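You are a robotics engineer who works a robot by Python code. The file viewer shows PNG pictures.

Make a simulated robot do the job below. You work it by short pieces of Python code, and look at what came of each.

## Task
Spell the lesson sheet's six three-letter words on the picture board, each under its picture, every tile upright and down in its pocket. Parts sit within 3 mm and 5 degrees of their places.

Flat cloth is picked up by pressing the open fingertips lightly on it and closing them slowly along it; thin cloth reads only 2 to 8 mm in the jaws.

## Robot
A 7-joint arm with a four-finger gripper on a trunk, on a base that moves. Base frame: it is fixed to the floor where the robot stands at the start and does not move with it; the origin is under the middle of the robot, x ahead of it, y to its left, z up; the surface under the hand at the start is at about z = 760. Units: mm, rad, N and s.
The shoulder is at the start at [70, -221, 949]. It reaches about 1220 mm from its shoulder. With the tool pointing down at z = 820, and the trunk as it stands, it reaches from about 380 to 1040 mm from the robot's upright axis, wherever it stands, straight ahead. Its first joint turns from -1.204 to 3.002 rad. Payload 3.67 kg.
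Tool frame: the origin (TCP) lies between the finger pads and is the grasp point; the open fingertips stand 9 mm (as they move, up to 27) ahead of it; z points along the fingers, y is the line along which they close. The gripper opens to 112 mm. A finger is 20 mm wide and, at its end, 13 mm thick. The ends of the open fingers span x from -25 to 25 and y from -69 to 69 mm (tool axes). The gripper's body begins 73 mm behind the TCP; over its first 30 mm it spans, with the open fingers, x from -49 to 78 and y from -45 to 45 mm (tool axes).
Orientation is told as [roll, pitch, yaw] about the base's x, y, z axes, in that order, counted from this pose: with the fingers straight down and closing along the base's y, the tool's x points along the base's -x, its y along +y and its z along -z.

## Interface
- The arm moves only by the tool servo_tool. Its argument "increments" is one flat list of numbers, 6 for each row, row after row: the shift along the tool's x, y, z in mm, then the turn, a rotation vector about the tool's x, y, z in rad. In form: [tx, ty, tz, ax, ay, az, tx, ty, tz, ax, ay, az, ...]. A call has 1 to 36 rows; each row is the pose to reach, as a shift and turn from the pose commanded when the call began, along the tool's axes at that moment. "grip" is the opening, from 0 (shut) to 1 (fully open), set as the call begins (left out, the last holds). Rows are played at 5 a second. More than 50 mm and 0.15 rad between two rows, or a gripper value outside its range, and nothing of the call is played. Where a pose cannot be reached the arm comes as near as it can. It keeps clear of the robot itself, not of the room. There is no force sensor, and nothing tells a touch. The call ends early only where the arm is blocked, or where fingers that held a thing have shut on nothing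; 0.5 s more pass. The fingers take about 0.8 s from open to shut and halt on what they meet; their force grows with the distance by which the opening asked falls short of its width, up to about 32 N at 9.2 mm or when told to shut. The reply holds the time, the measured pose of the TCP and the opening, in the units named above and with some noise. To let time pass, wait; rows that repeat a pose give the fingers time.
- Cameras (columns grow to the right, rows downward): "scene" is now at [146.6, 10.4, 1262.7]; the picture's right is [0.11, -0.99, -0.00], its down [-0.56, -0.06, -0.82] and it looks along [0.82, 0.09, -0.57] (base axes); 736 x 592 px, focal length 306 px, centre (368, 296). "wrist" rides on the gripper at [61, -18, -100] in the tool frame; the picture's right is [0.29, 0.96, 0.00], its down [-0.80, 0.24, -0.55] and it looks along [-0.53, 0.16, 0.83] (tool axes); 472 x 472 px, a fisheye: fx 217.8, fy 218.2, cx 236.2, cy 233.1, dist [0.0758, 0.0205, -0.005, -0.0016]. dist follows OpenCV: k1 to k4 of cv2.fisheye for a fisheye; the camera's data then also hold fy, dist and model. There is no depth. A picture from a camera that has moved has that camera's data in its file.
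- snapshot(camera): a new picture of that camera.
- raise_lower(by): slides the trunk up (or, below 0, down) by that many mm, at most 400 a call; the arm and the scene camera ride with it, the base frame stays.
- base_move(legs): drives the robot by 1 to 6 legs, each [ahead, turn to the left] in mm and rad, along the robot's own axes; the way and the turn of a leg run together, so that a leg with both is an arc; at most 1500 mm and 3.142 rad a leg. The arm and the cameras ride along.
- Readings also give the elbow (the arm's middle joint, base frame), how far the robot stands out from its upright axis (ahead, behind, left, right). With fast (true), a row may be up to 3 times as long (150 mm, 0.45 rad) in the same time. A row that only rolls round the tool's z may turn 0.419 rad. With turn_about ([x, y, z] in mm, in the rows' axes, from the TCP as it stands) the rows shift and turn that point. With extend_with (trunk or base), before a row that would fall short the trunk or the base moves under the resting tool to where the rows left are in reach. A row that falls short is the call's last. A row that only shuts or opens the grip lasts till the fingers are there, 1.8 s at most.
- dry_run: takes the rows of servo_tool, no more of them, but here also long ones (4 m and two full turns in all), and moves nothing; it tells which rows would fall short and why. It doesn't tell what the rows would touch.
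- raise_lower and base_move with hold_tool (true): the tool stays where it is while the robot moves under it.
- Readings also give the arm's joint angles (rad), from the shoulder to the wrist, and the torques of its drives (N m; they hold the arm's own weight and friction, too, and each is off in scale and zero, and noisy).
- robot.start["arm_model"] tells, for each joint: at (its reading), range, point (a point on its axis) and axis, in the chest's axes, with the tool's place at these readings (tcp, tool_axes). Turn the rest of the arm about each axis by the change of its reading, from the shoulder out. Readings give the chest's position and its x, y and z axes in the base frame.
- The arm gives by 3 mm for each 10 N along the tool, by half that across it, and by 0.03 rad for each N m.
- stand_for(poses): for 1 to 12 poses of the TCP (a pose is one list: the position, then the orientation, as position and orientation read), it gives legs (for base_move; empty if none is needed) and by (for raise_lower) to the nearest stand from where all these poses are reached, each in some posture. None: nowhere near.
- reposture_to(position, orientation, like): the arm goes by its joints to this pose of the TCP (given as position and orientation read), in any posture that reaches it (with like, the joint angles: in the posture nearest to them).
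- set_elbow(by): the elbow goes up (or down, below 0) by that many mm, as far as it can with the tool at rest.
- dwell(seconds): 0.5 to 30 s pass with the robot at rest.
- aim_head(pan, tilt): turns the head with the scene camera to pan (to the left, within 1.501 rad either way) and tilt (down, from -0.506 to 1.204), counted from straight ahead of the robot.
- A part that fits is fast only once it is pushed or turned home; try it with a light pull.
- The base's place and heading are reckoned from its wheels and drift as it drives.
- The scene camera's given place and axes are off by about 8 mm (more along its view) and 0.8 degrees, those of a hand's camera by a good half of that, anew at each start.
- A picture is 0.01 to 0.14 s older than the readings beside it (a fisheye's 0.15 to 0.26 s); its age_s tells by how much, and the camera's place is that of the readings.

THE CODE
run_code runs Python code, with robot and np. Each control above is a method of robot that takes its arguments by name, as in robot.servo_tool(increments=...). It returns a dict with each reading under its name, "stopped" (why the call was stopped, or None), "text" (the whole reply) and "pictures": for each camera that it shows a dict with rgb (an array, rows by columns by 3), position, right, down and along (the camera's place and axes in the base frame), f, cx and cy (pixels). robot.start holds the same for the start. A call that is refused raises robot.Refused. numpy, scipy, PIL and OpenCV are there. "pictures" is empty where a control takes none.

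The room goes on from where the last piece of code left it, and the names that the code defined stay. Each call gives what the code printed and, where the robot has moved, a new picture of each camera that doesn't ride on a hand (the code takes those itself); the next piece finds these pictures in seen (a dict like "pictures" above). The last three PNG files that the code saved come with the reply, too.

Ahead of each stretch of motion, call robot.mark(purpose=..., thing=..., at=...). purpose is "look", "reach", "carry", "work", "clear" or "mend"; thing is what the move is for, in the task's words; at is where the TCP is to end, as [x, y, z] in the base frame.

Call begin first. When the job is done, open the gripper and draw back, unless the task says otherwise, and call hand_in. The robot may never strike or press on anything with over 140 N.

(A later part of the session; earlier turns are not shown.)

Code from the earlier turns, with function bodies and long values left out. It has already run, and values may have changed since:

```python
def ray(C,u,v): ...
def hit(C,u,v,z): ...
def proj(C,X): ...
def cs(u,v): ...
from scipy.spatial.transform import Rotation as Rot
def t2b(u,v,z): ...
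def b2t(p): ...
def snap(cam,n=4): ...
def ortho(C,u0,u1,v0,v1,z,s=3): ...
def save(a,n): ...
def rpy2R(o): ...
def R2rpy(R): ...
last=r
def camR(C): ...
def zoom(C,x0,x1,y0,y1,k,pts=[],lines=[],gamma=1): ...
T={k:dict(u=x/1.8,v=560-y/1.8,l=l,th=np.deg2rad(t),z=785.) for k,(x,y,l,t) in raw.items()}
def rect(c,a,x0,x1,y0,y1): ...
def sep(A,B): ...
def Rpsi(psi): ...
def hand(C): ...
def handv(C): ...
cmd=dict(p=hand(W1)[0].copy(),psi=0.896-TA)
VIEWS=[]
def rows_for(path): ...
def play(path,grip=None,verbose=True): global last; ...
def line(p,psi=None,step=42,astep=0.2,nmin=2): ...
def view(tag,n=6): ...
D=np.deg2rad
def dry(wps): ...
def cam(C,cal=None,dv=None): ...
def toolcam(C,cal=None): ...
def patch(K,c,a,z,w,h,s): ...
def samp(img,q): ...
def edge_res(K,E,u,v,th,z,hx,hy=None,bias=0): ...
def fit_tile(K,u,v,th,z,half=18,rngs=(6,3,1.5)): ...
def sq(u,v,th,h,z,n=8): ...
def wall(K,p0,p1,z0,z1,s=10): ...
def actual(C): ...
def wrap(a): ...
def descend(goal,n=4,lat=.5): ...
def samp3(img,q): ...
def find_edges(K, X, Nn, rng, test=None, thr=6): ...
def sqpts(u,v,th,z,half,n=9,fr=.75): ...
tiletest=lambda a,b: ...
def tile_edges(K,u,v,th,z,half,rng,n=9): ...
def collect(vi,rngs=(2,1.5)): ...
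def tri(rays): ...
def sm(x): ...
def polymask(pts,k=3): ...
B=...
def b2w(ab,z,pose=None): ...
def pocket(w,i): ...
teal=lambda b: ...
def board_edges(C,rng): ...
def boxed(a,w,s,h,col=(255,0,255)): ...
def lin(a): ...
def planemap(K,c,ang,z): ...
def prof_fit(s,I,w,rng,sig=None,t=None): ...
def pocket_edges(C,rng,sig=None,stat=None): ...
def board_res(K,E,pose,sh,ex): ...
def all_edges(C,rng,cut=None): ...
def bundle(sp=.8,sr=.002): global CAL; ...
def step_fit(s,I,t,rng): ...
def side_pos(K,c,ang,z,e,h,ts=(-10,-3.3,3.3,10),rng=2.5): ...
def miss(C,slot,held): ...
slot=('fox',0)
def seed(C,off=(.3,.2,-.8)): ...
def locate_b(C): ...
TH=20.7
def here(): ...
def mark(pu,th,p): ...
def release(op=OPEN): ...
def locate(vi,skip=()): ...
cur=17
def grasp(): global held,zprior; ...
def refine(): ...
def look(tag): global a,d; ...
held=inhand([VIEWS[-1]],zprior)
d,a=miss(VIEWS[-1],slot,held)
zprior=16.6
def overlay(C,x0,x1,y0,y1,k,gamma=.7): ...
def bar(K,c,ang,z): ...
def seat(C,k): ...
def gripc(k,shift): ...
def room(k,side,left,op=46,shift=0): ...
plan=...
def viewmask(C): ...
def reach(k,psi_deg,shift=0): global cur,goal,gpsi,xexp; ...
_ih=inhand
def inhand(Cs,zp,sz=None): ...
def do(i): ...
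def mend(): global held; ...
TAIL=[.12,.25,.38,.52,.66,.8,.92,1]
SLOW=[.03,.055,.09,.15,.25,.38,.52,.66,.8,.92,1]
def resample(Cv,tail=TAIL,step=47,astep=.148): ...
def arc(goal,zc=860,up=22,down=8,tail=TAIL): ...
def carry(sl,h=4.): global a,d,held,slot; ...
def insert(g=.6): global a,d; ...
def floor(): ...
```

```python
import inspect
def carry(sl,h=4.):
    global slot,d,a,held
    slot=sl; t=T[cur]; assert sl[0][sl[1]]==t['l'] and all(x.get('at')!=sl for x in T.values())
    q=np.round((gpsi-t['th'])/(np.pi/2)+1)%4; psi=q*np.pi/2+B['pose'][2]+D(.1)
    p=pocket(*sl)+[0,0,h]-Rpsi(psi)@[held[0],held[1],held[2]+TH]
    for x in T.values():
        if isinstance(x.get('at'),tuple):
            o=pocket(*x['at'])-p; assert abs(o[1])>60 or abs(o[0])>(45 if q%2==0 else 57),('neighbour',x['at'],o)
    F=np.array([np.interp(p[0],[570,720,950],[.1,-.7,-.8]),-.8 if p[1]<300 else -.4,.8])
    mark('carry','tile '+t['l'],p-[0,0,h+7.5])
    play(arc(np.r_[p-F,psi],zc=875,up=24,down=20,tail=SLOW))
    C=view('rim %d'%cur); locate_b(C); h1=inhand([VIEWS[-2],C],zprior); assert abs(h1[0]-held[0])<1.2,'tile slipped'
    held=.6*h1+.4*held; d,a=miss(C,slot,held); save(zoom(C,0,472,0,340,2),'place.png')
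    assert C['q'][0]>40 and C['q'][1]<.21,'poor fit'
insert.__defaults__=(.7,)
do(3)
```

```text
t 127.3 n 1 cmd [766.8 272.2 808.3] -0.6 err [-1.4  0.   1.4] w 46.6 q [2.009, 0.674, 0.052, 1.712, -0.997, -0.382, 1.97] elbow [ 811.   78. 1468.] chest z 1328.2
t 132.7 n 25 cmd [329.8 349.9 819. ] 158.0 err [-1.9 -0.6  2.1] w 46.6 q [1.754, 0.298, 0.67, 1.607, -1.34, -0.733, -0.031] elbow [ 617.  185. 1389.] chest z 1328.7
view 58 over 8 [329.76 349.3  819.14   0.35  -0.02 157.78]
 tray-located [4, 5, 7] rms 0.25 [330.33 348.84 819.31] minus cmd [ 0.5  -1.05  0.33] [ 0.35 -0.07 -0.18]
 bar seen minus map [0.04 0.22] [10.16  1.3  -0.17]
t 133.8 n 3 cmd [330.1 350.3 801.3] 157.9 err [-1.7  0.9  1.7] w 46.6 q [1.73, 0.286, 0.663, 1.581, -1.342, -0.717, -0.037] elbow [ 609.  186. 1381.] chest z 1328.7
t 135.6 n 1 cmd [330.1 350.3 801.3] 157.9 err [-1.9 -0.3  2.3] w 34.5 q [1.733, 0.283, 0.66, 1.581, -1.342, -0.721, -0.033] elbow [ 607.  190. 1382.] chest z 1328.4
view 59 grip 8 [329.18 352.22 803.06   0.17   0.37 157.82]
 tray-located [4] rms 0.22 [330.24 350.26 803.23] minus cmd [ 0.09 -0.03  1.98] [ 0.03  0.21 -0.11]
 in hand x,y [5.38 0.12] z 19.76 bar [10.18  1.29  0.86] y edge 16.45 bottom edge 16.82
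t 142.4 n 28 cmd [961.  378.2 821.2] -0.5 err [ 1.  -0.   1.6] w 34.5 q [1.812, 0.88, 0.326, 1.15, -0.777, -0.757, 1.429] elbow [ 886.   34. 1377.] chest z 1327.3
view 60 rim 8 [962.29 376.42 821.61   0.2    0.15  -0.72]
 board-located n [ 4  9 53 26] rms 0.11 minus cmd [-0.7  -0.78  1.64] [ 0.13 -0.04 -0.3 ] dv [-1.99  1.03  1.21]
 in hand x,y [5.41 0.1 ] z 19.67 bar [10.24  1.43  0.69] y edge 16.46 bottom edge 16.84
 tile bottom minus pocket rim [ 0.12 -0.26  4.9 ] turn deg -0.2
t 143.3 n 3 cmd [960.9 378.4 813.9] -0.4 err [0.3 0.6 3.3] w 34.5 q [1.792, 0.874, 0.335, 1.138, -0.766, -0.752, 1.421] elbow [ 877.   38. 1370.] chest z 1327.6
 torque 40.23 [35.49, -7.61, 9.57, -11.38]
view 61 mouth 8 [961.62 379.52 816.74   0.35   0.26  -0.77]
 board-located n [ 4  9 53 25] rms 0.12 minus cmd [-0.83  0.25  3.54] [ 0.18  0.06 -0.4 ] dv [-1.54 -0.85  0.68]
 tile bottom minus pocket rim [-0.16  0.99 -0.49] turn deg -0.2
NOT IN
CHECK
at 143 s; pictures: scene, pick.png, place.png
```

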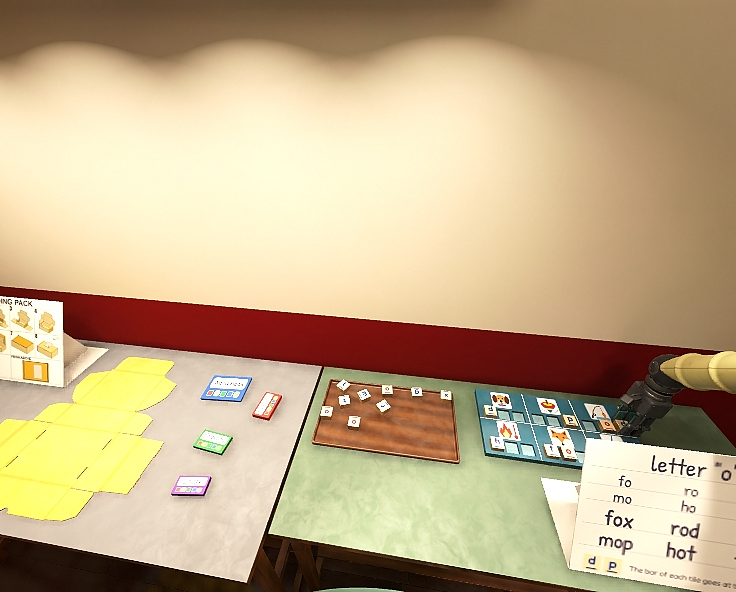

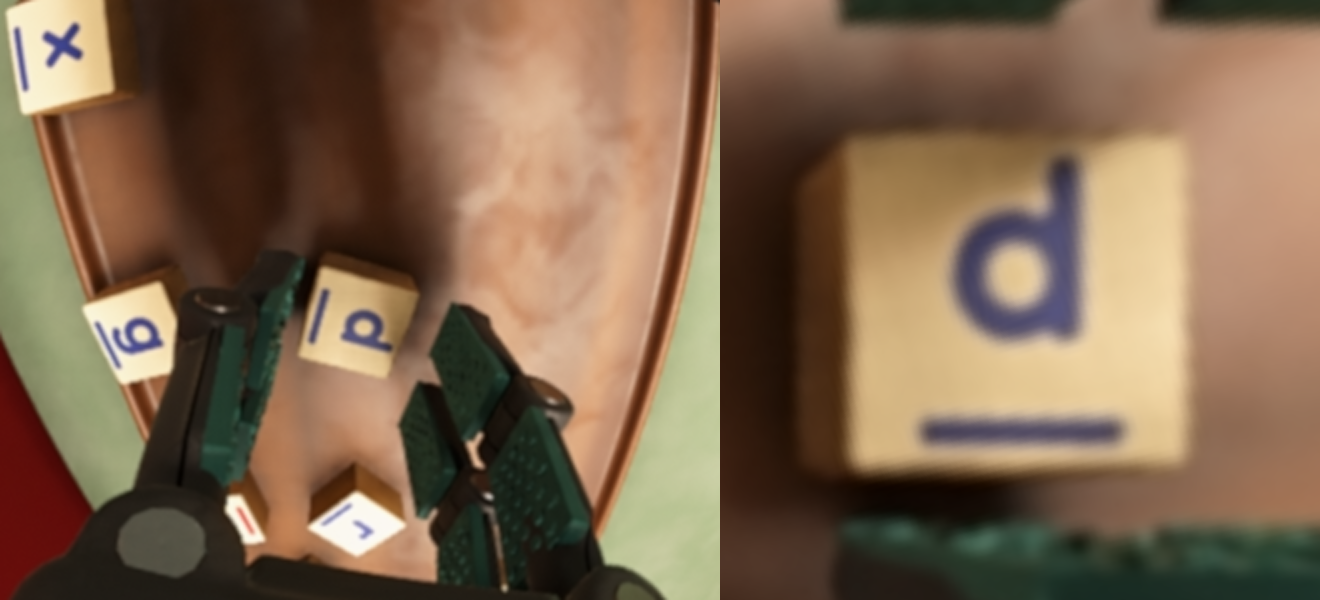

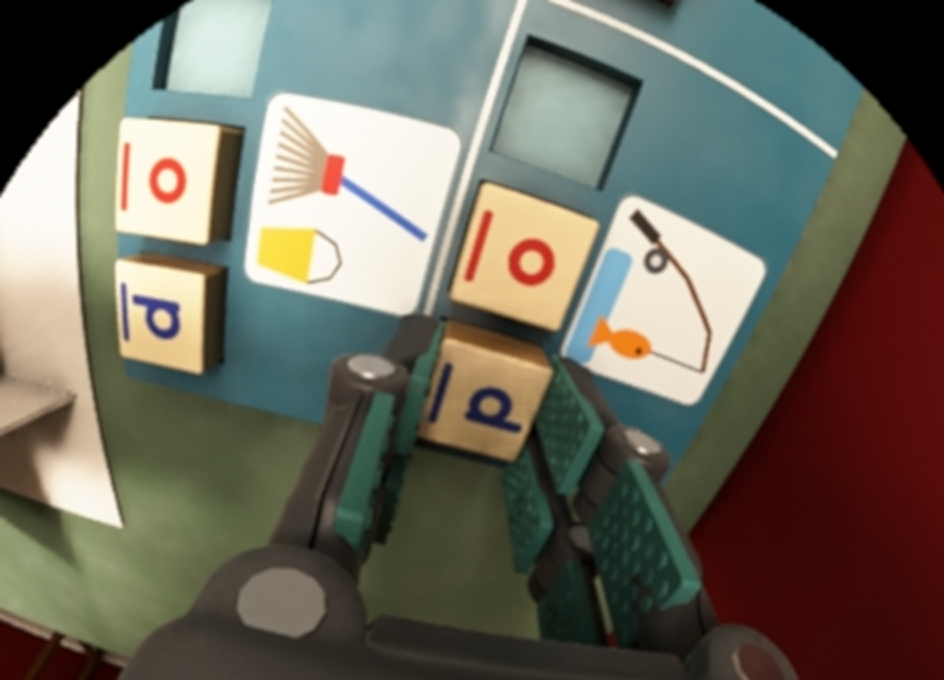

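```python
def nudge():
    mark('mend','tile '+T[cur]['l'],cmd['p']-d*[1,1,0]-[0,0,5])
    p0=cmd['p']-d*[1,1,0]
    play([np.r_[p0+[0,0,dz],cmd['psi']] for dz in(1.,-.7)]); print(' torque',last['joint torques'][:4]); look('mouth')
    if d[2]>-1.5: print('NOT IN'); return False
    return floor()
print(nudge())
```

```text
t 143.8 n 2 cmd [961.1 377.4 813.2] -0.4 err [0.2 1.5 3.9] w 34.5 q [1.794, 0.874, 0.333, 1.138, -0.766, -0.754, 1.421] elbow [ 877.   38. 1370.] chest z 1327.5
 torque [36.04, -7.77, 9.09, -9.56]
view 62 mouth 8 [961.68 379.41 816.64   0.31   0.25  -0.74]
 board-located n [ 4  8 52 25] rms 0.1 minus cmd [-1.09  0.87  3.93] [ 0.22  0.02 -0.38] dv [-1.69 -1.1   0.47]
 tile bottom minus pocket rim [-0.23  0.65 -0.81] turn deg -0.18
NOT IN
False
at 144 s; pictures: scene, place.png
```

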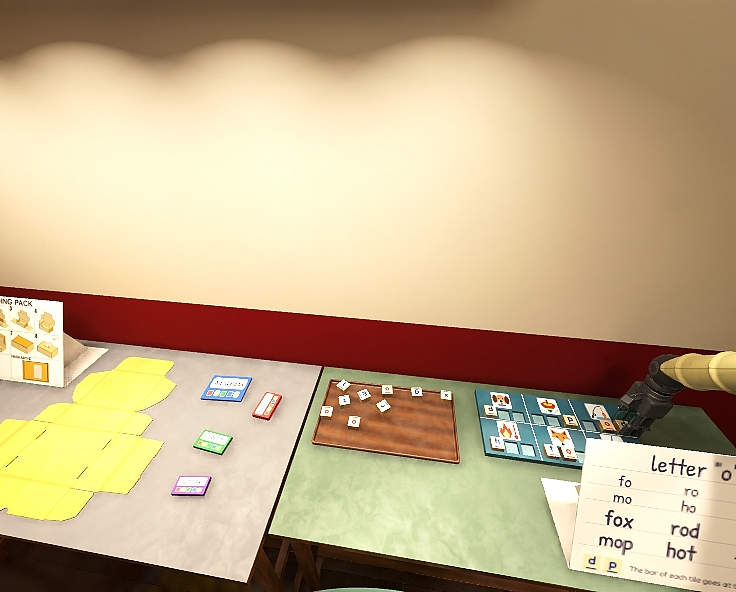

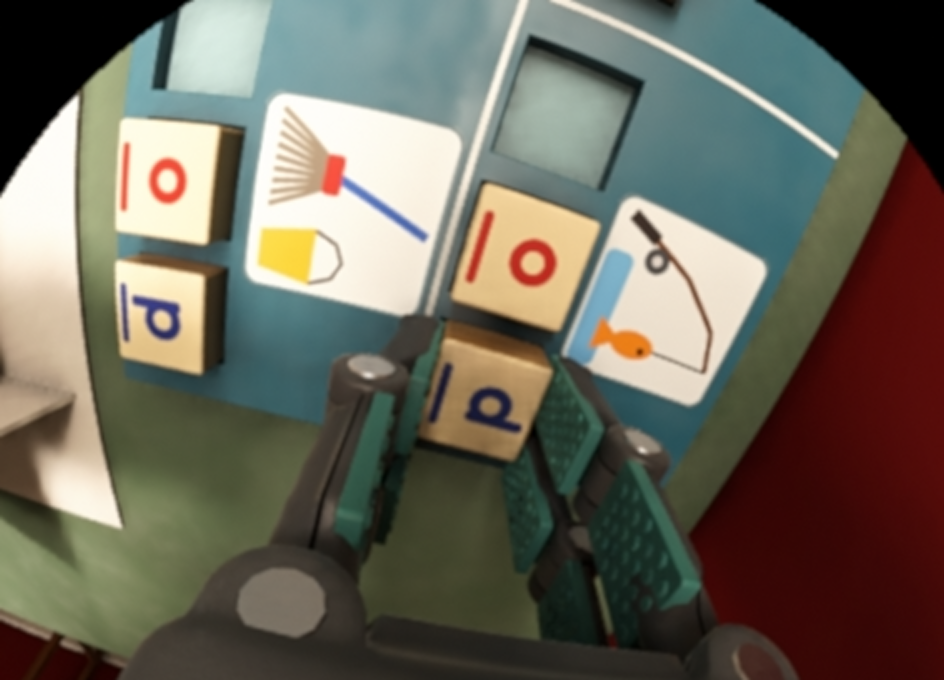

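```python
for v in(60,62):
    Kt=toolcam(VIEWS[v]); x,z=held[0],held[2]
    print(v,bar(Kt,(x,0),np.pi/2,z-1).round(2),[side_pos(Kt,(x,0),0,z,e,16.6,rng=1.5).round(2).tolist() for e in range(3)],side_pos(Kt,(x,0),0,z+20,0,16.8,rng=1.5).round(2))
save(overlay(VIEWS[-1],190,330,10,250,5),'w.png')
```

```text
60 [-13.17   0.01  10.24   1.43   0.69] [[17.08, 16.94, 17.03, 17.04], [16.45, 16.48, 16.47, 16.48], [16.4, 16.41, 16.4, 16.46]] [16.82 16.88 16.85 16.53]
62 [-13.17   0.02  10.25   1.43   0.66] [[17.06, 16.92, 17.01, 17.03], [16.46, 16.47, 16.48, 16.48], [16.46, 16.44, 16.47, 16.51]] [16.71 16.87 16.9  16.58]
at 144 s; pictures: w.png
```

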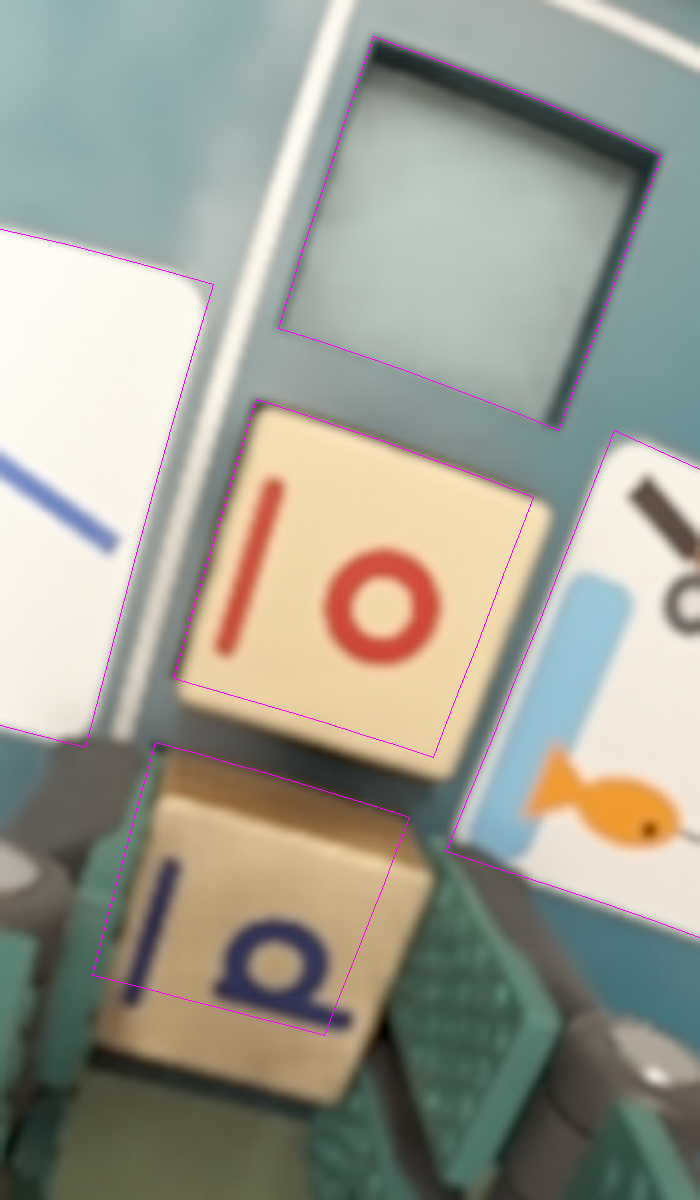

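```python
p0=cmd['p']+[.1,-.4,0]
play([np.r_[p0+[0,0,dz],cmd['psi']+D(.2)] for dz in(3,2,-.5)]); print(' torque',last['joint torques'][:4]); C=look('mouth')
if d[2]<-1.8: print(floor())
```

```text
t 144.9 n 3 cmd [961.2 377.  812.7] -0.2 err [0.6 0.6 3.4] w 33.9 q [1.791, 0.874, 0.335, 1.134, -0.764, -0.757, 1.41] elbow [ 882.   36. 1371.] chest z 1328.8
 torque [38.74, -4.38, 7.84, -12.22]
view 63 mouth 8 [962.02 377.45 814.8   -0.11   0.35  -0.3 ]
 board-located n [ 3  8 51 25] rms 0.1 minus cmd [-0.47  0.21  2.56] [-0.1   0.09 -0.07] dv [-1.31 -0.22  0.44]
 tile bottom minus pocket rim [ 0.44 -0.69 -2.67] turn deg 0.33
 in hand x,y [5.39 0.11] z 19.71 bar [10.23  1.43  0.55] y edge 16.48 bottom edge 16.68
t 145.5 n 2 cmd [960.9 377.4 808. ] -0.2 err [ 1.1 -0.1  1.9] w 33.9 q [1.778, 0.871, 0.339, 1.126, -0.759, -0.756, 1.405] elbow [ 881.   40. 1363.] chest z 1328.4
 torque [38.37, -6.31, 8.02, -11.69]
view 64 floor 8 [961.39 378.17 810.42  -0.05   0.25  -0.11]
 board-located n [ 3  8 52 24] rms 0.1 minus cmd [-0.29 -0.22  3.49] [-0.06  0.02 -0.07] dv [-0.76 -0.96  1.02]
 tile bottom minus pocket rim [ 0.4  -0.68 -6.48] turn deg 0.33
 in hand x,y [5.37 0.11] z 19.71 bar [10.24  1.43  0.67] y edge 16.49 bottom edge 15.96
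True
at 146 s; pictures: scene, place.png
```

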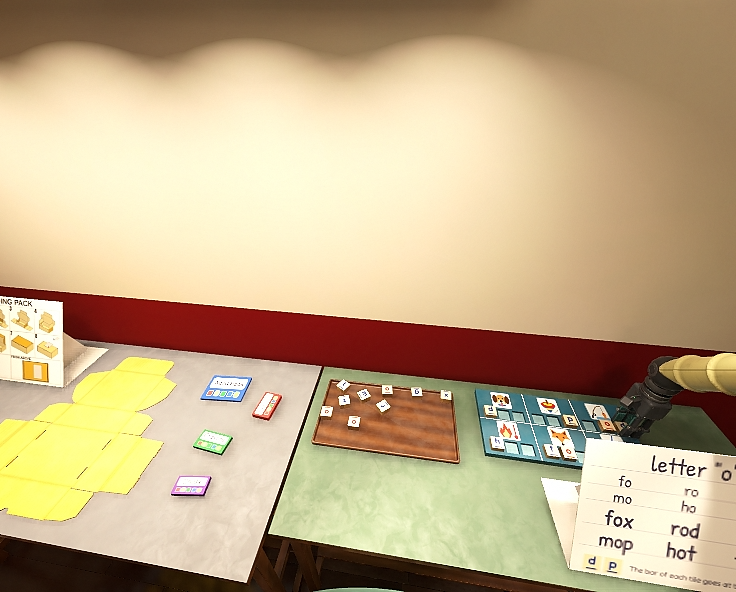

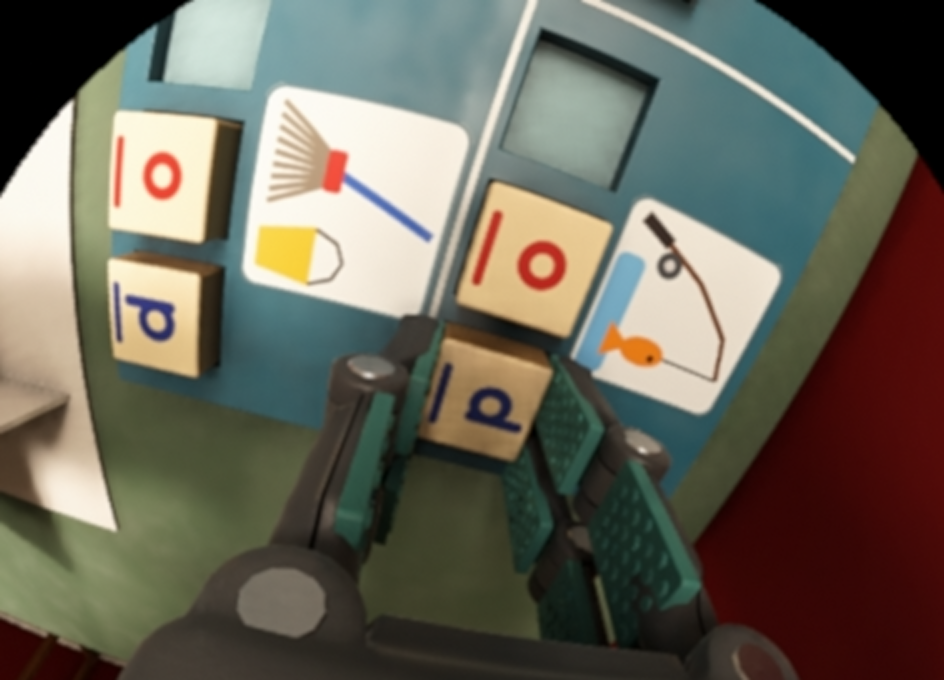

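```python
def do(i):
    k,ps,sl,sh=plan[i]; release(); reach(k,ps,sh); grasp(); carry(sl); ok=insert()
    print('SEATED' if ok else 'CHECK')
do(4)
```

```text
t 146.4 n 1 cmd [960.9 377.4 808. ] -0.2 err [0.3 1.7 0.5] w 46.4 q [1.775, 0.871, 0.339, 1.126, -0.759, -0.754, 1.403] elbow [ 878.   39. 1364.] chest z 1328.3
t 152.1 n 27 cmd [432.1 427.3 819. ] 176.2 err [-0.8 -0.2  2.5] w 46.4 q [1.695, 0.436, 0.735, 1.433, -1.285, -0.831, -0.63] elbow [ 683.  168. 1362.] chest z 1328.5
view 65 over 5 [432.75 427.8  820.34   0.25   0.33 175.77]
 tray-located [4, 5] rms 0.3 [432.29 427.62 823.34] minus cmd [0.23 0.32 4.37] [ 0.1   0.28 -0.27]
 bar seen minus map [0.28 0.02] [10.03  1.26 -0.04]
t 153.6 n 3 cmd [432.3 426.7 798.8] 176.2 err [-0.1  0.4  0.8] w 46.4 q [1.669, 0.424, 0.724, 1.41, -1.286, -0.806, -0.634] elbow [ 676.  173. 1348.] chest z 1328.5
t 154.2 n 1 cmd [432.3 426.7 798.8] 176.2 err [1.3 0.5 1.4] w 34.4 q [1.67, 0.424, 0.721, 1.415, -1.293, -0.799, -0.627] elbow [ 676.  171. 1351.] chest z 1328.6
view 66 grip 5 [432.82 427.63 800.29  -0.2    0.14 175.73]
 tray-located [] rms 0.0 [432.7  427.16 798.82] minus cmd [ 0.37  0.45 -0.01] [-0.08  0.15 -0.23]
 in hand x,y [ 3.28 -0.03] z 16.04 bar [10.07  1.25 -0.77] y edge 15.87 bottom edge 16.32
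t 161.1 n 30 cmd [809.8 272.5 817.4] -0.5 err [-0.7  0.   1. ] w 34.4 q [2.032, 0.763, 0.065, 1.672, -1.009, -0.445, 1.888] elbow [ 847.   51. 1464.] chest z 1330.5
view 67 rim 5 [809.65 272.75 816.99   0.05   0.02  -0.56]
 board-located n [16  9 57 52] rms 0.11 minus cmd [-1.04 -0.63 -0.09] [-0.09 -0.05 -0.05] dv [-0.92 -0.89  0.37]
 in hand x,y [ 3.23 -0.08] z 16.04 bar [10.16  1.49 -0.95] y edge 16.12 bottom edge 16.61
 tile bottom minus pocket rim [-0.25  0.1   3.11] turn deg 0.05
t 161.8 n 3 cmd [809.9 272.4 811.9] -0.6 err [-0.3 -0.6  2.6] w 34.4 q [2.023, 0.761, 0.068, 1.667, -1.005, -0.442, 1.888] elbow [ 848.   53. 1459.] chest z 1330.6
 torque 37.37 [34.69, -13.06, 8.87, -8.97]
view 68 mouth 5 [810.63 272.57 813.63   0.08  -0.    -0.63]
 board-located n [16  9 57 47] rms 0.12 minus cmd [-0.62 -0.08  2.42] [-0.12 -0.01 -0.02] dv [-1.3  -0.24  0.74]
 tile bottom minus pocket rim [0.32 0.56 0.11] turn deg 0.06
NOT IN
CHECK
at 162 s; pictures: scene, pick.png, place.png
```

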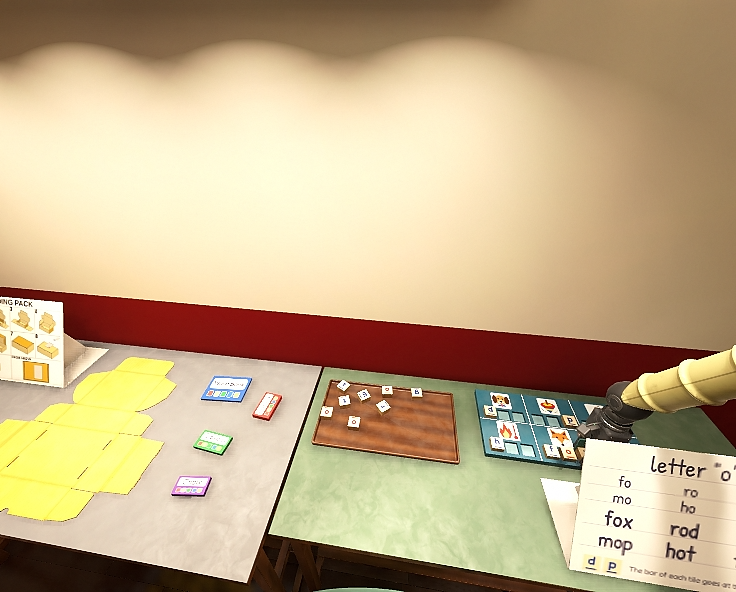

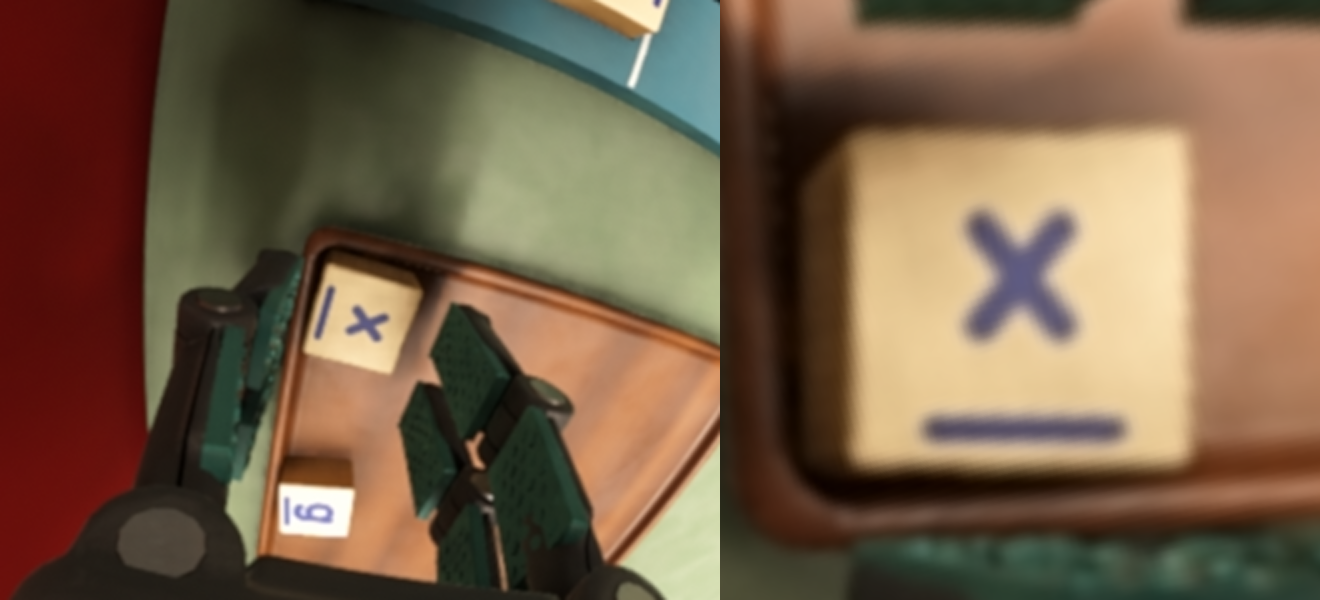

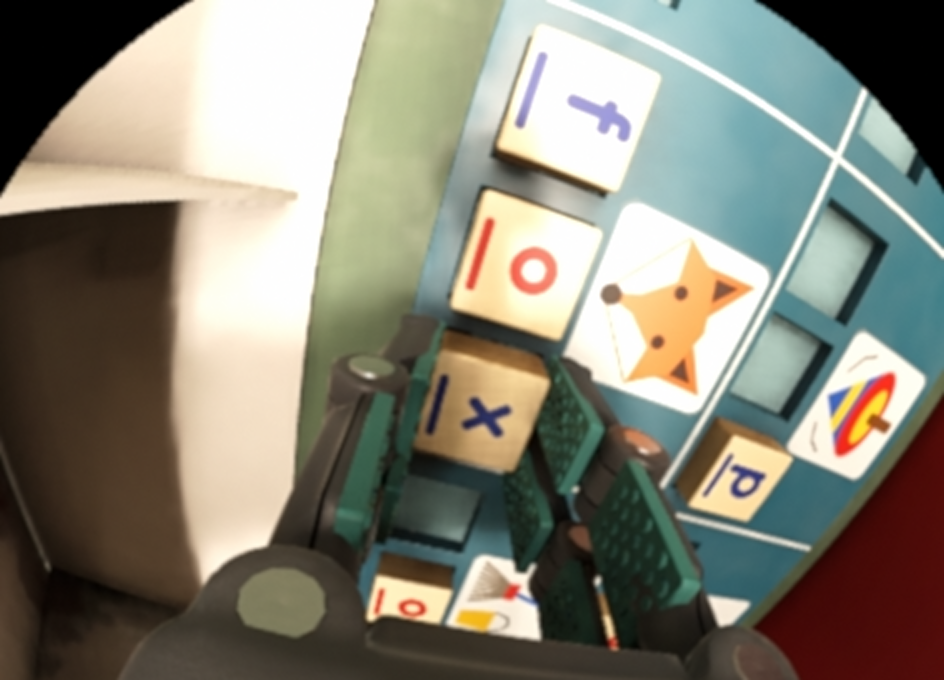

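```python
def inhand(Cs,zp,sz=None):
    if sz!=2.:
        ye=np.nanmedian(np.concatenate([side_pos(toolcam(C),(xexp,0),0,zp,1,16.4,rng=2.) for C in Cs]))
        if np.isfinite(ye): zp=zp+np.clip((.65 if Cs[0].get('nt',0)>2 else .85)*(16.47-ye)/.315,-2.5,2.5)
    return _ih(Cs,zp,2.)
held=inhand(VIEWS[-3:],16.); d,a=miss(VIEWS[-1],slot,held)
def mend():
    mark('mend','tile '+T[cur]['l'],cmd['p']-d*[1,1,0]-[0,0,5])
    p0=cmd['p']-d*[.85,.85,0]
    play([np.r_[p0+[0,0,dz],cmd['psi']] for dz in(2.5,1.5,-1.2)]); print(' torque',last['joint torques'][:4]); look('mouth')
    if d[2]>-1.8: print('NOT IN'); return False
    return floor()
print(mend())
```

```text
in hand x,y [ 2.6 -0. ] z 17.33 bar [10.28  1.5  -0.93] y edge 16.54 bottom edge 16.84
 tile bottom minus pocket rim [ 0.97  0.58 -1.18] turn deg 0.06
t 162.8 n 3 cmd [809.1 271.9 810.7] -0.6 err [-0.2  1.2  0.9] w 34.4 q [2.018, 0.759, 0.066, 1.665, -1.004, -0.438, 1.887] elbow [ 845.   49. 1458.] chest z 1330.5
 torque [38.05, -13.9, 8.37, -8.22]
view 69 mouth 5 [809.58 272.76 811.38   0.06   0.04  -0.62]
 board-located n [17 11 57 46] rms 0.12 minus cmd [-0.67 -0.46  1.74] [-0.08 -0.03 -0.02] dv [-1.13 -1.3   1.1 ]
 tile bottom minus pocket rim [ 0.11 -0.27 -3.06] turn deg 0.05
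 in hand x,y [ 2.59 -0.  ] z 17.33 bar [10.27  1.49 -0.76] y edge 16.56 bottom edge 16.54
t 163.4 n 2 cmd [809.1 272.1 806.4] -0.6 err [ 0.2 -1.6  1.8] w 34.4 q [2.011, 0.757, 0.068, 1.663, -1.002, -0.429, 1.888] elbow [ 847.   53. 1457.] chest z 1330.5
 torque [36.08, -13.31, 7.7, -7.28]
view 70 floor 5 [809.25 271.69 807.8    0.16   0.14  -0.67]
 board-located n [16 10 57 42] rms 0.12 minus cmd [-0.64 -0.27  1.53] [-0.15 -0.06 -0.03] dv [-0.84  0.11  0.13]
 tile bottom minus pocket rim [ 0.1   0.03 -7.61] turn deg 0.05
 in hand x,y [2.58 0.01] z 17.33 bar [10.27  1.49 -0.73] y edge 16.53 bottom edge nan
True
at 163 s; pictures: scene, place.png
```

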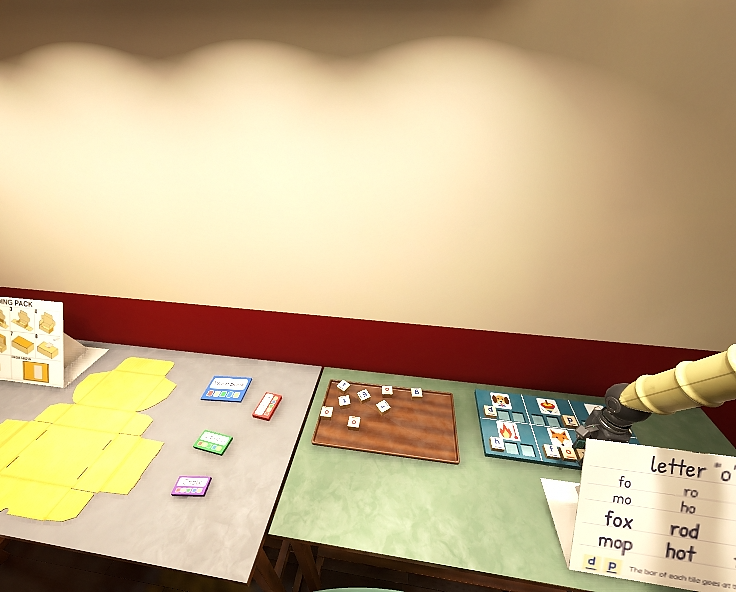

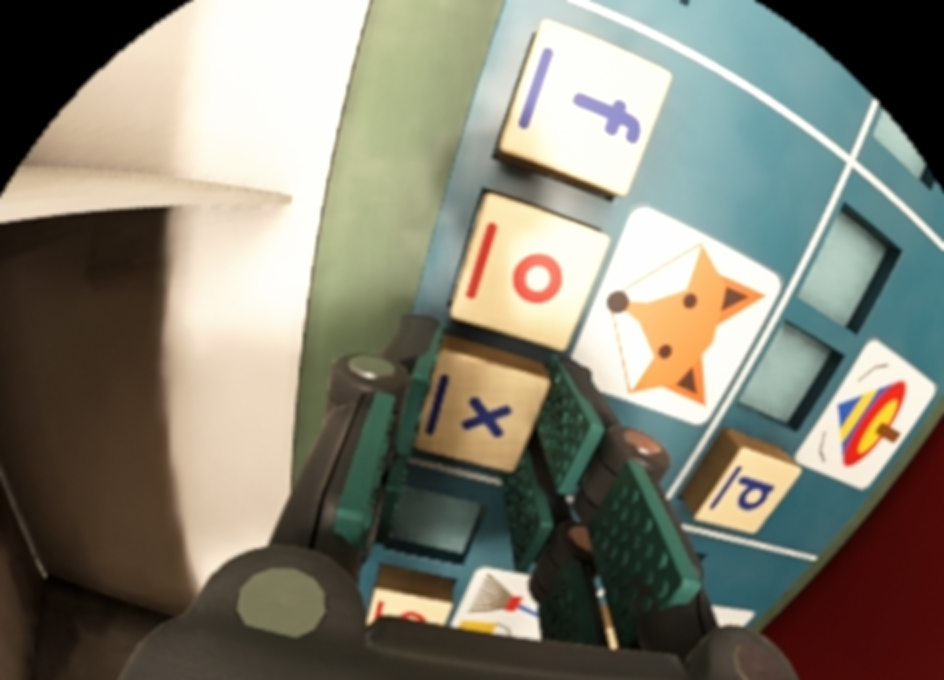

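```python
def seed(C):
    off=np.array([np.interp(C['cmd'][0],[100,450,750],[.9,.2,-.7]),-.2,1.1])
    R=Rpsi(C['cmd'][3]-D(.15))
    return np.r_[.5*(C['cmd'][:3]+off-C['hp'])+.25*(b2t(C['read']['position'])-C['hp']),.6*Rot.from_matrix(R@C['hR'].T).as_rotvec()]
do(5)
```

```text
t 164.0 n 1 cmd [809.1 272.1 806.4] -0.6 err [-1.2 -1.   1.2] w 46.6 q [2.009, 0.757, 0.066, 1.665, -1.002, -0.428, 1.888] elbow [ 847.   53. 1457.] chest z 1330.5
t 169.2 n 22 cmd [235.4 353.8 819. ] 130.6 err [0.4 1.8 1.2] w 46.6 q [1.735, 0.141, 0.696, 1.508, -1.258, -0.756, 0.483] elbow [ 535.  199. 1385.] chest z 1327.9
view 71 over 7 [237.39 355.2  819.63  -0.09   0.32 130.23]
 tray-located [2, 4, 11] rms 0.2 [236.85 355.31 819.28] minus cmd [1.5  1.52 0.31] [-0.11  0.24 -0.41]
 bar seen minus map [ 0.11 -0.02] [10.12  1.36 -0.33]
t 170.1 n 3 cmd [234.8 352.7 801.3] 130.4 err [-0.1  0.8 -0.5] w 46.6 q [1.71, 0.129, 0.682, 1.489, -1.264, -0.738, 0.485] elbow [ 527.  199. 1372.] chest z 1327.9
t 171.2 n 1 cmd [234.8 352.7 801.3] 130.4 err [-0.2  1.4 -0.7] w 34.2 q [1.705, 0.134, 0.691, 1.489, -1.281, -0.742, 0.494] elbow [ 528.  199. 1372.] chest z 1330.0
view 72 grip 7 [237.15 353.39 799.88  -0.06   0.1  130.24]
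 tray-located [2, 4, 11] rms 0.21 [235.78 354.21 801.55] minus cmd [1.01 1.51 0.28] [-0.22  0.14 -0.31]
 in hand x,y [-4.32  0.06] z 17.83 bar [10.2   1.45  1.2 ] y edge 16.46 bottom edge 16.86
t 177.0 n 25 cmd [863.6 379.3 819.2] -0.5 err [0.4 0.3 0.2] w 34.2 q [1.866, 0.792, 0.281, 1.316, -0.84, -0.67, 1.623] elbow [ 851.   60. 1402.] chest z 1327.4
view 73 rim 7 [863.12 379.9  819.05  -0.01   0.23  -0.44]
 board-located n [13 11 67 46] rms 0.13 minus cmd [-0.41 -0.15 -0.19] [0.02 0.04 0.17] dv [ 0.07 -0.72 -0.  ]
 in hand x,y [-4.39 -0.08] z 17.75 bar [10.29  1.47  0.09] y edge 16.57 bottom edge 16.92
 tile bottom minus pocket rim [0.36 0.24 3.06] turn deg 0.27
t 177.9 n 3 cmd [863.3 379.2 813.8] -0.7 err [0.1 0.8 1. ] w 34.2 q [1.852, 0.794, 0.293, 1.311, -0.846, -0.67, 1.635] elbow [ 853.   65. 1400.] chest z 1328.8
 torque 42.45 [41.93, -8.96, 10.35, -10.48]
view 74 mouth 7 [863.3  380.13 816.25  -0.09   0.21  -0.76]
 board-located n [13 11 67 44] rms 0.13 minus cmd [-1.23  0.1   2.3 ] [-0.04  0.06 -0.19] dv [-1.18 -0.87 -0.16]
 tile bottom minus pocket rim [-0.73  0.25  0.09] turn deg -0.23
 in hand x,y [-4.5  -0.12] z 17.78 bar [10.38  1.5  -0.29] y edge 16.6 bottom edge 16.84
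t 178.6 n 2 cmd [863.8 379.  806.3] -0.7 err [-1.7 -0.9  1.1] w 34.0 q [1.841, 0.791, 0.291, 1.306, -0.841, -0.661, 1.632] elbow [ 852.   63. 1396.] chest z 1328.5
 torque [39.06, -8.21, 11.01, -10.46]
view 75 floor 7 [864.12 379.66 807.74  -0.01   0.15  -0.88]
 board-located n [13 11 66 42] rms 0.12 minus cmd [-1.25 -0.64  3.41] [ 0.02  0.05 -0.12] dv [-1.58 -1.29  1.97]
 tile bottom minus pocket rim [-0.29 -0.61 -6.28] turn deg -0.16
 in hand x,y [-4.54  0.03] z 17.78 bar [10.32  1.45 -0.07] y edge 16.62 bottom edge nan
SEATED
at 179 s; pictures: scene, pick.png, place.png
```

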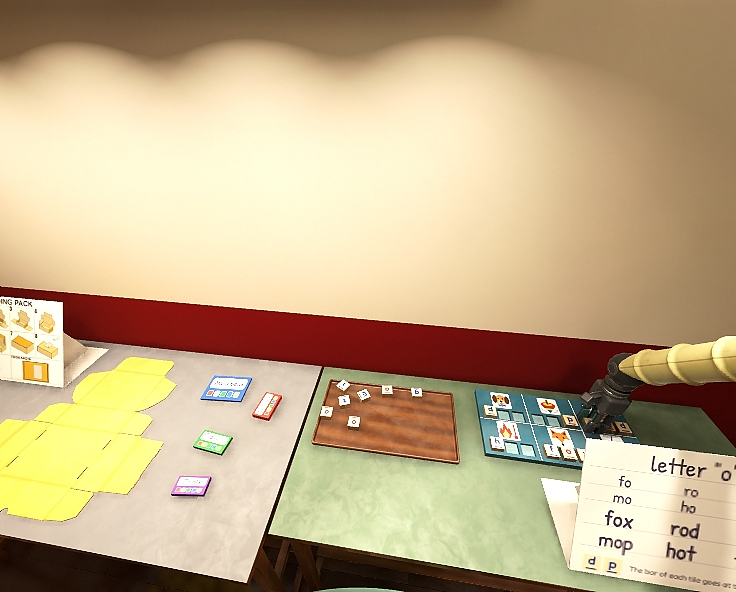

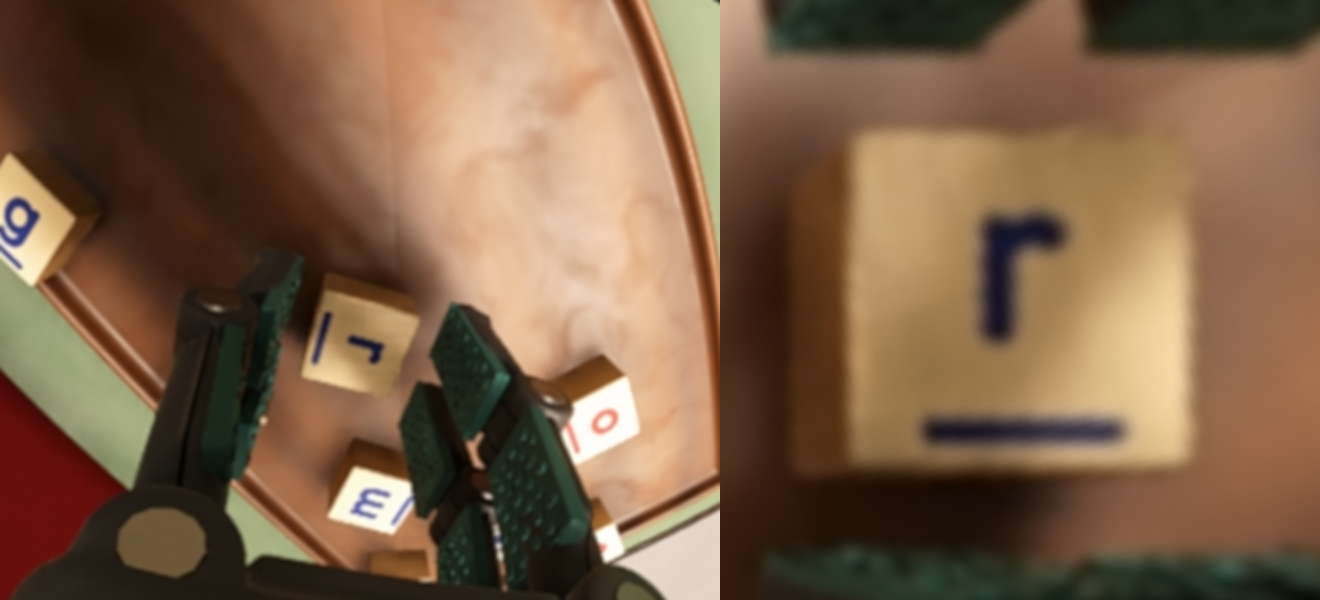

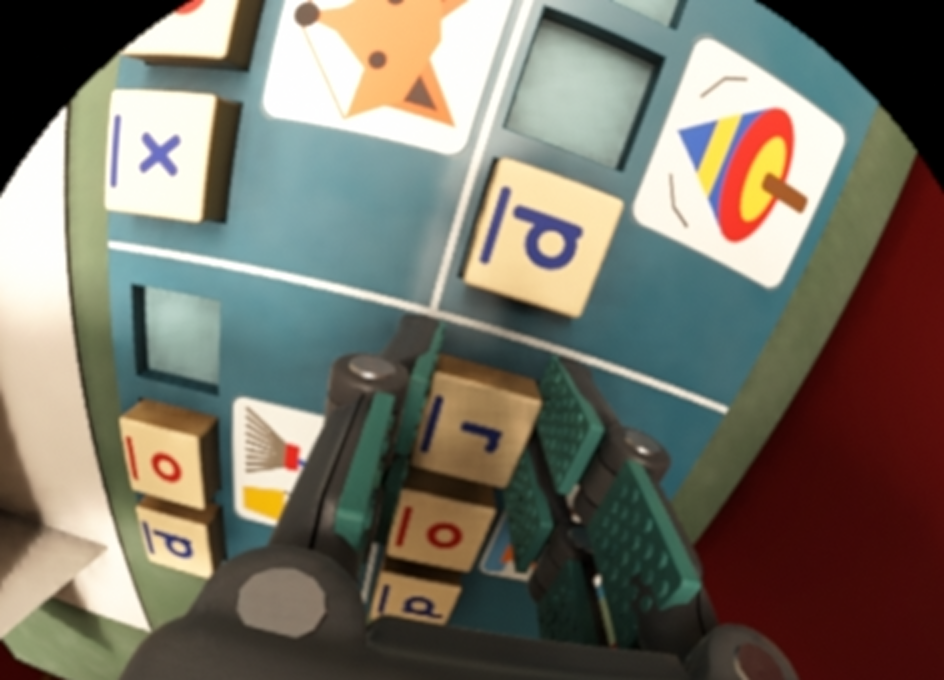

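```python
def insert():
    global d,a
    if np.abs(d[:2]).max()>1.8:
        play([np.r_[cmd['p']+(-d*[.5,.7,1]+[0,0,min(d[2],2.2)])*f,cmd['psi']-.3*a*f] for f in(.7,1)]); look('near')
    tq=last['joint torques'][0]; p0=cmd['p']-d*[.45,.7,0]; h=d[2]; ps=cmd['psi']-.3*a
    play([np.r_[p0+[0,0,dz],ps] for dz in(-.4*h,-h-.3,-h-2.8)]); print(' torque',tq,last['joint torques'][:4]); look('mouth')
    if d[2]>-1.5 and not(np.abs(d[:2]).max()<.8 and tq-last['joint torques'][0]<2.5): print('NOT IN'); return False
    return floor()
do(6)
```

```text
t 179.2 n 1 cmd [863.8 379.  806.3] -0.7 err [-2.3 -0.9  1.3] w 46.4 q [1.841, 0.791, 0.291, 1.306, -0.841, -0.66, 1.632] elbow [ 851.   64. 1395.] chest z 1328.5
t 183.5 n 20 cmd [236.1 420.8 819. ] 7.3 err [ 0.6 -0.1  0.3] w 46.4 q [1.791, -0.037, 0.452, 1.314, -0.763, -0.648, 2.276] elbow [ 450.  194. 1409.] chest z 1329.5
view 76 over 3 [237.28 420.93 820.96  -0.02   0.22   7.06]
 tray-located [2, 3, 4] rms 0.33 [234.96 422.41 823.98] minus cmd [-1.19  1.64  5.01] [-0.05  0.17 -0.26]
 bar seen minus map [ 0.22 -0.09] [10.2   1.53 -0.12]
t 184.9 n 3 cmd [237.3 419.9 798.4] 7.2 err [0.1 0.8 3. ] w 46.4 q [1.761, -0.047, 0.438, 1.293, -0.761, -0.628, 2.271] elbow [ 444.  195. 1393.] chest z 1329.5
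t 185.5 n 1 cmd [237.3 419.9 798.4] 7.2 err [-0.3  1.9  2.2] w 34.1 q [1.765, -0.049, 0.435, 1.299, -0.764, -0.621, 2.276] elbow [ 443.  196. 1395.] chest z 1329.5
view 77 grip 3 [237.5  421.68 800.9    0.29   0.18   7.06]
 tray-located [2] rms 0.13 [237.12 421.4  801.02] minus cmd [-0.22  1.5   2.58] [ 0.12  0.09 -0.14]
 in hand x,y [-3.87  0.12] z 17.19 bar [10.28  1.5  -0.24] y edge 16.48 bottom edge 16.72
t 189.9 n 21 cmd [760.  380.4 818.6] -0.5 err [0.3 1.7 0.6] w 34.1 q [1.895, 0.667, 0.251, 1.447, -0.883, -0.592, 1.834] elbow [ 803.   95. 1429.] chest z 1330.0
view 78 rim 3 [759.9  380.97 819.66   0.01  -0.15  -0.61]
 board-located n [13 16 51 60] rms 0.12 minus cmd [0.01 0.23 1.21] [-0.14 -0.27 -0.07] dv [ 0.08 -0.29  0.15]
 in hand x,y [-4.02  0.03] z 17.19 bar [10.35  1.65 -2.27] y edge 16.47 bottom edge 16.98
 tile bottom minus pocket rim [0.99 0.5  4.43] turn deg 0.03
t 190.8 n 3 cmd [759.5 380.1 811.4] -0.5 err [ 1.2 -0.1  0.7] w 34.1 q [1.885, 0.665, 0.251, 1.445, -0.881, -0.579, 1.834] elbow [ 802.  100. 1424.] chest z 1330.0
 torque 43.44 [41.7, -7.12, 8.37, -8.81]
view 79 mouth 3 [760.76 378.98 813.27  -0.03  -0.07  -0.62]
 board-located n [13 14 48 60] rms 0.12 minus cmd [ 0.2  -0.51  2.62] [-0.13 -0.26 -0.07] dv [-1.03  0.59  0.72]
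 tile bottom minus pocket rim [ 0.73 -0.59 -1.39] turn deg 0.02
 in hand x,y [-3.92  0.07] z 17.19 bar [10.29  1.58 -1.72] y edge 16.47 bottom edge 16.67
t 191.4 n 2 cmd [759.1 380.4 805.4] -0.5 err [-0.1 -0.5  3.3] w 34.1 q [1.874, 0.661, 0.255, 1.436, -0.878, -0.578, 1.831] elbow [ 800.  102. 1418.] chest z 1328.4
 torque [40.8, -8.38, 9.84, -9.49]
view 80 floor 3 [760.08 380.9  808.07   0.02  -0.06  -0.59]
 board-located n [13 13 49 61] rms 0.12 minus cmd [ 0.29 -0.9   2.66] [-0.12 -0.27 -0.09] dv [-0.7  -1.36 -0.04]
 tile bottom minus pocket rim [ 0.39 -0.62 -7.35] turn deg -0.0
 in hand x,y [-3.93  0.05] z 17.19 bar [10.31  1.59 -1.62] y edge 16.48 bottom edge 15.7
SEATED
at 191 s; pictures: scene, pick.png, place.png
```

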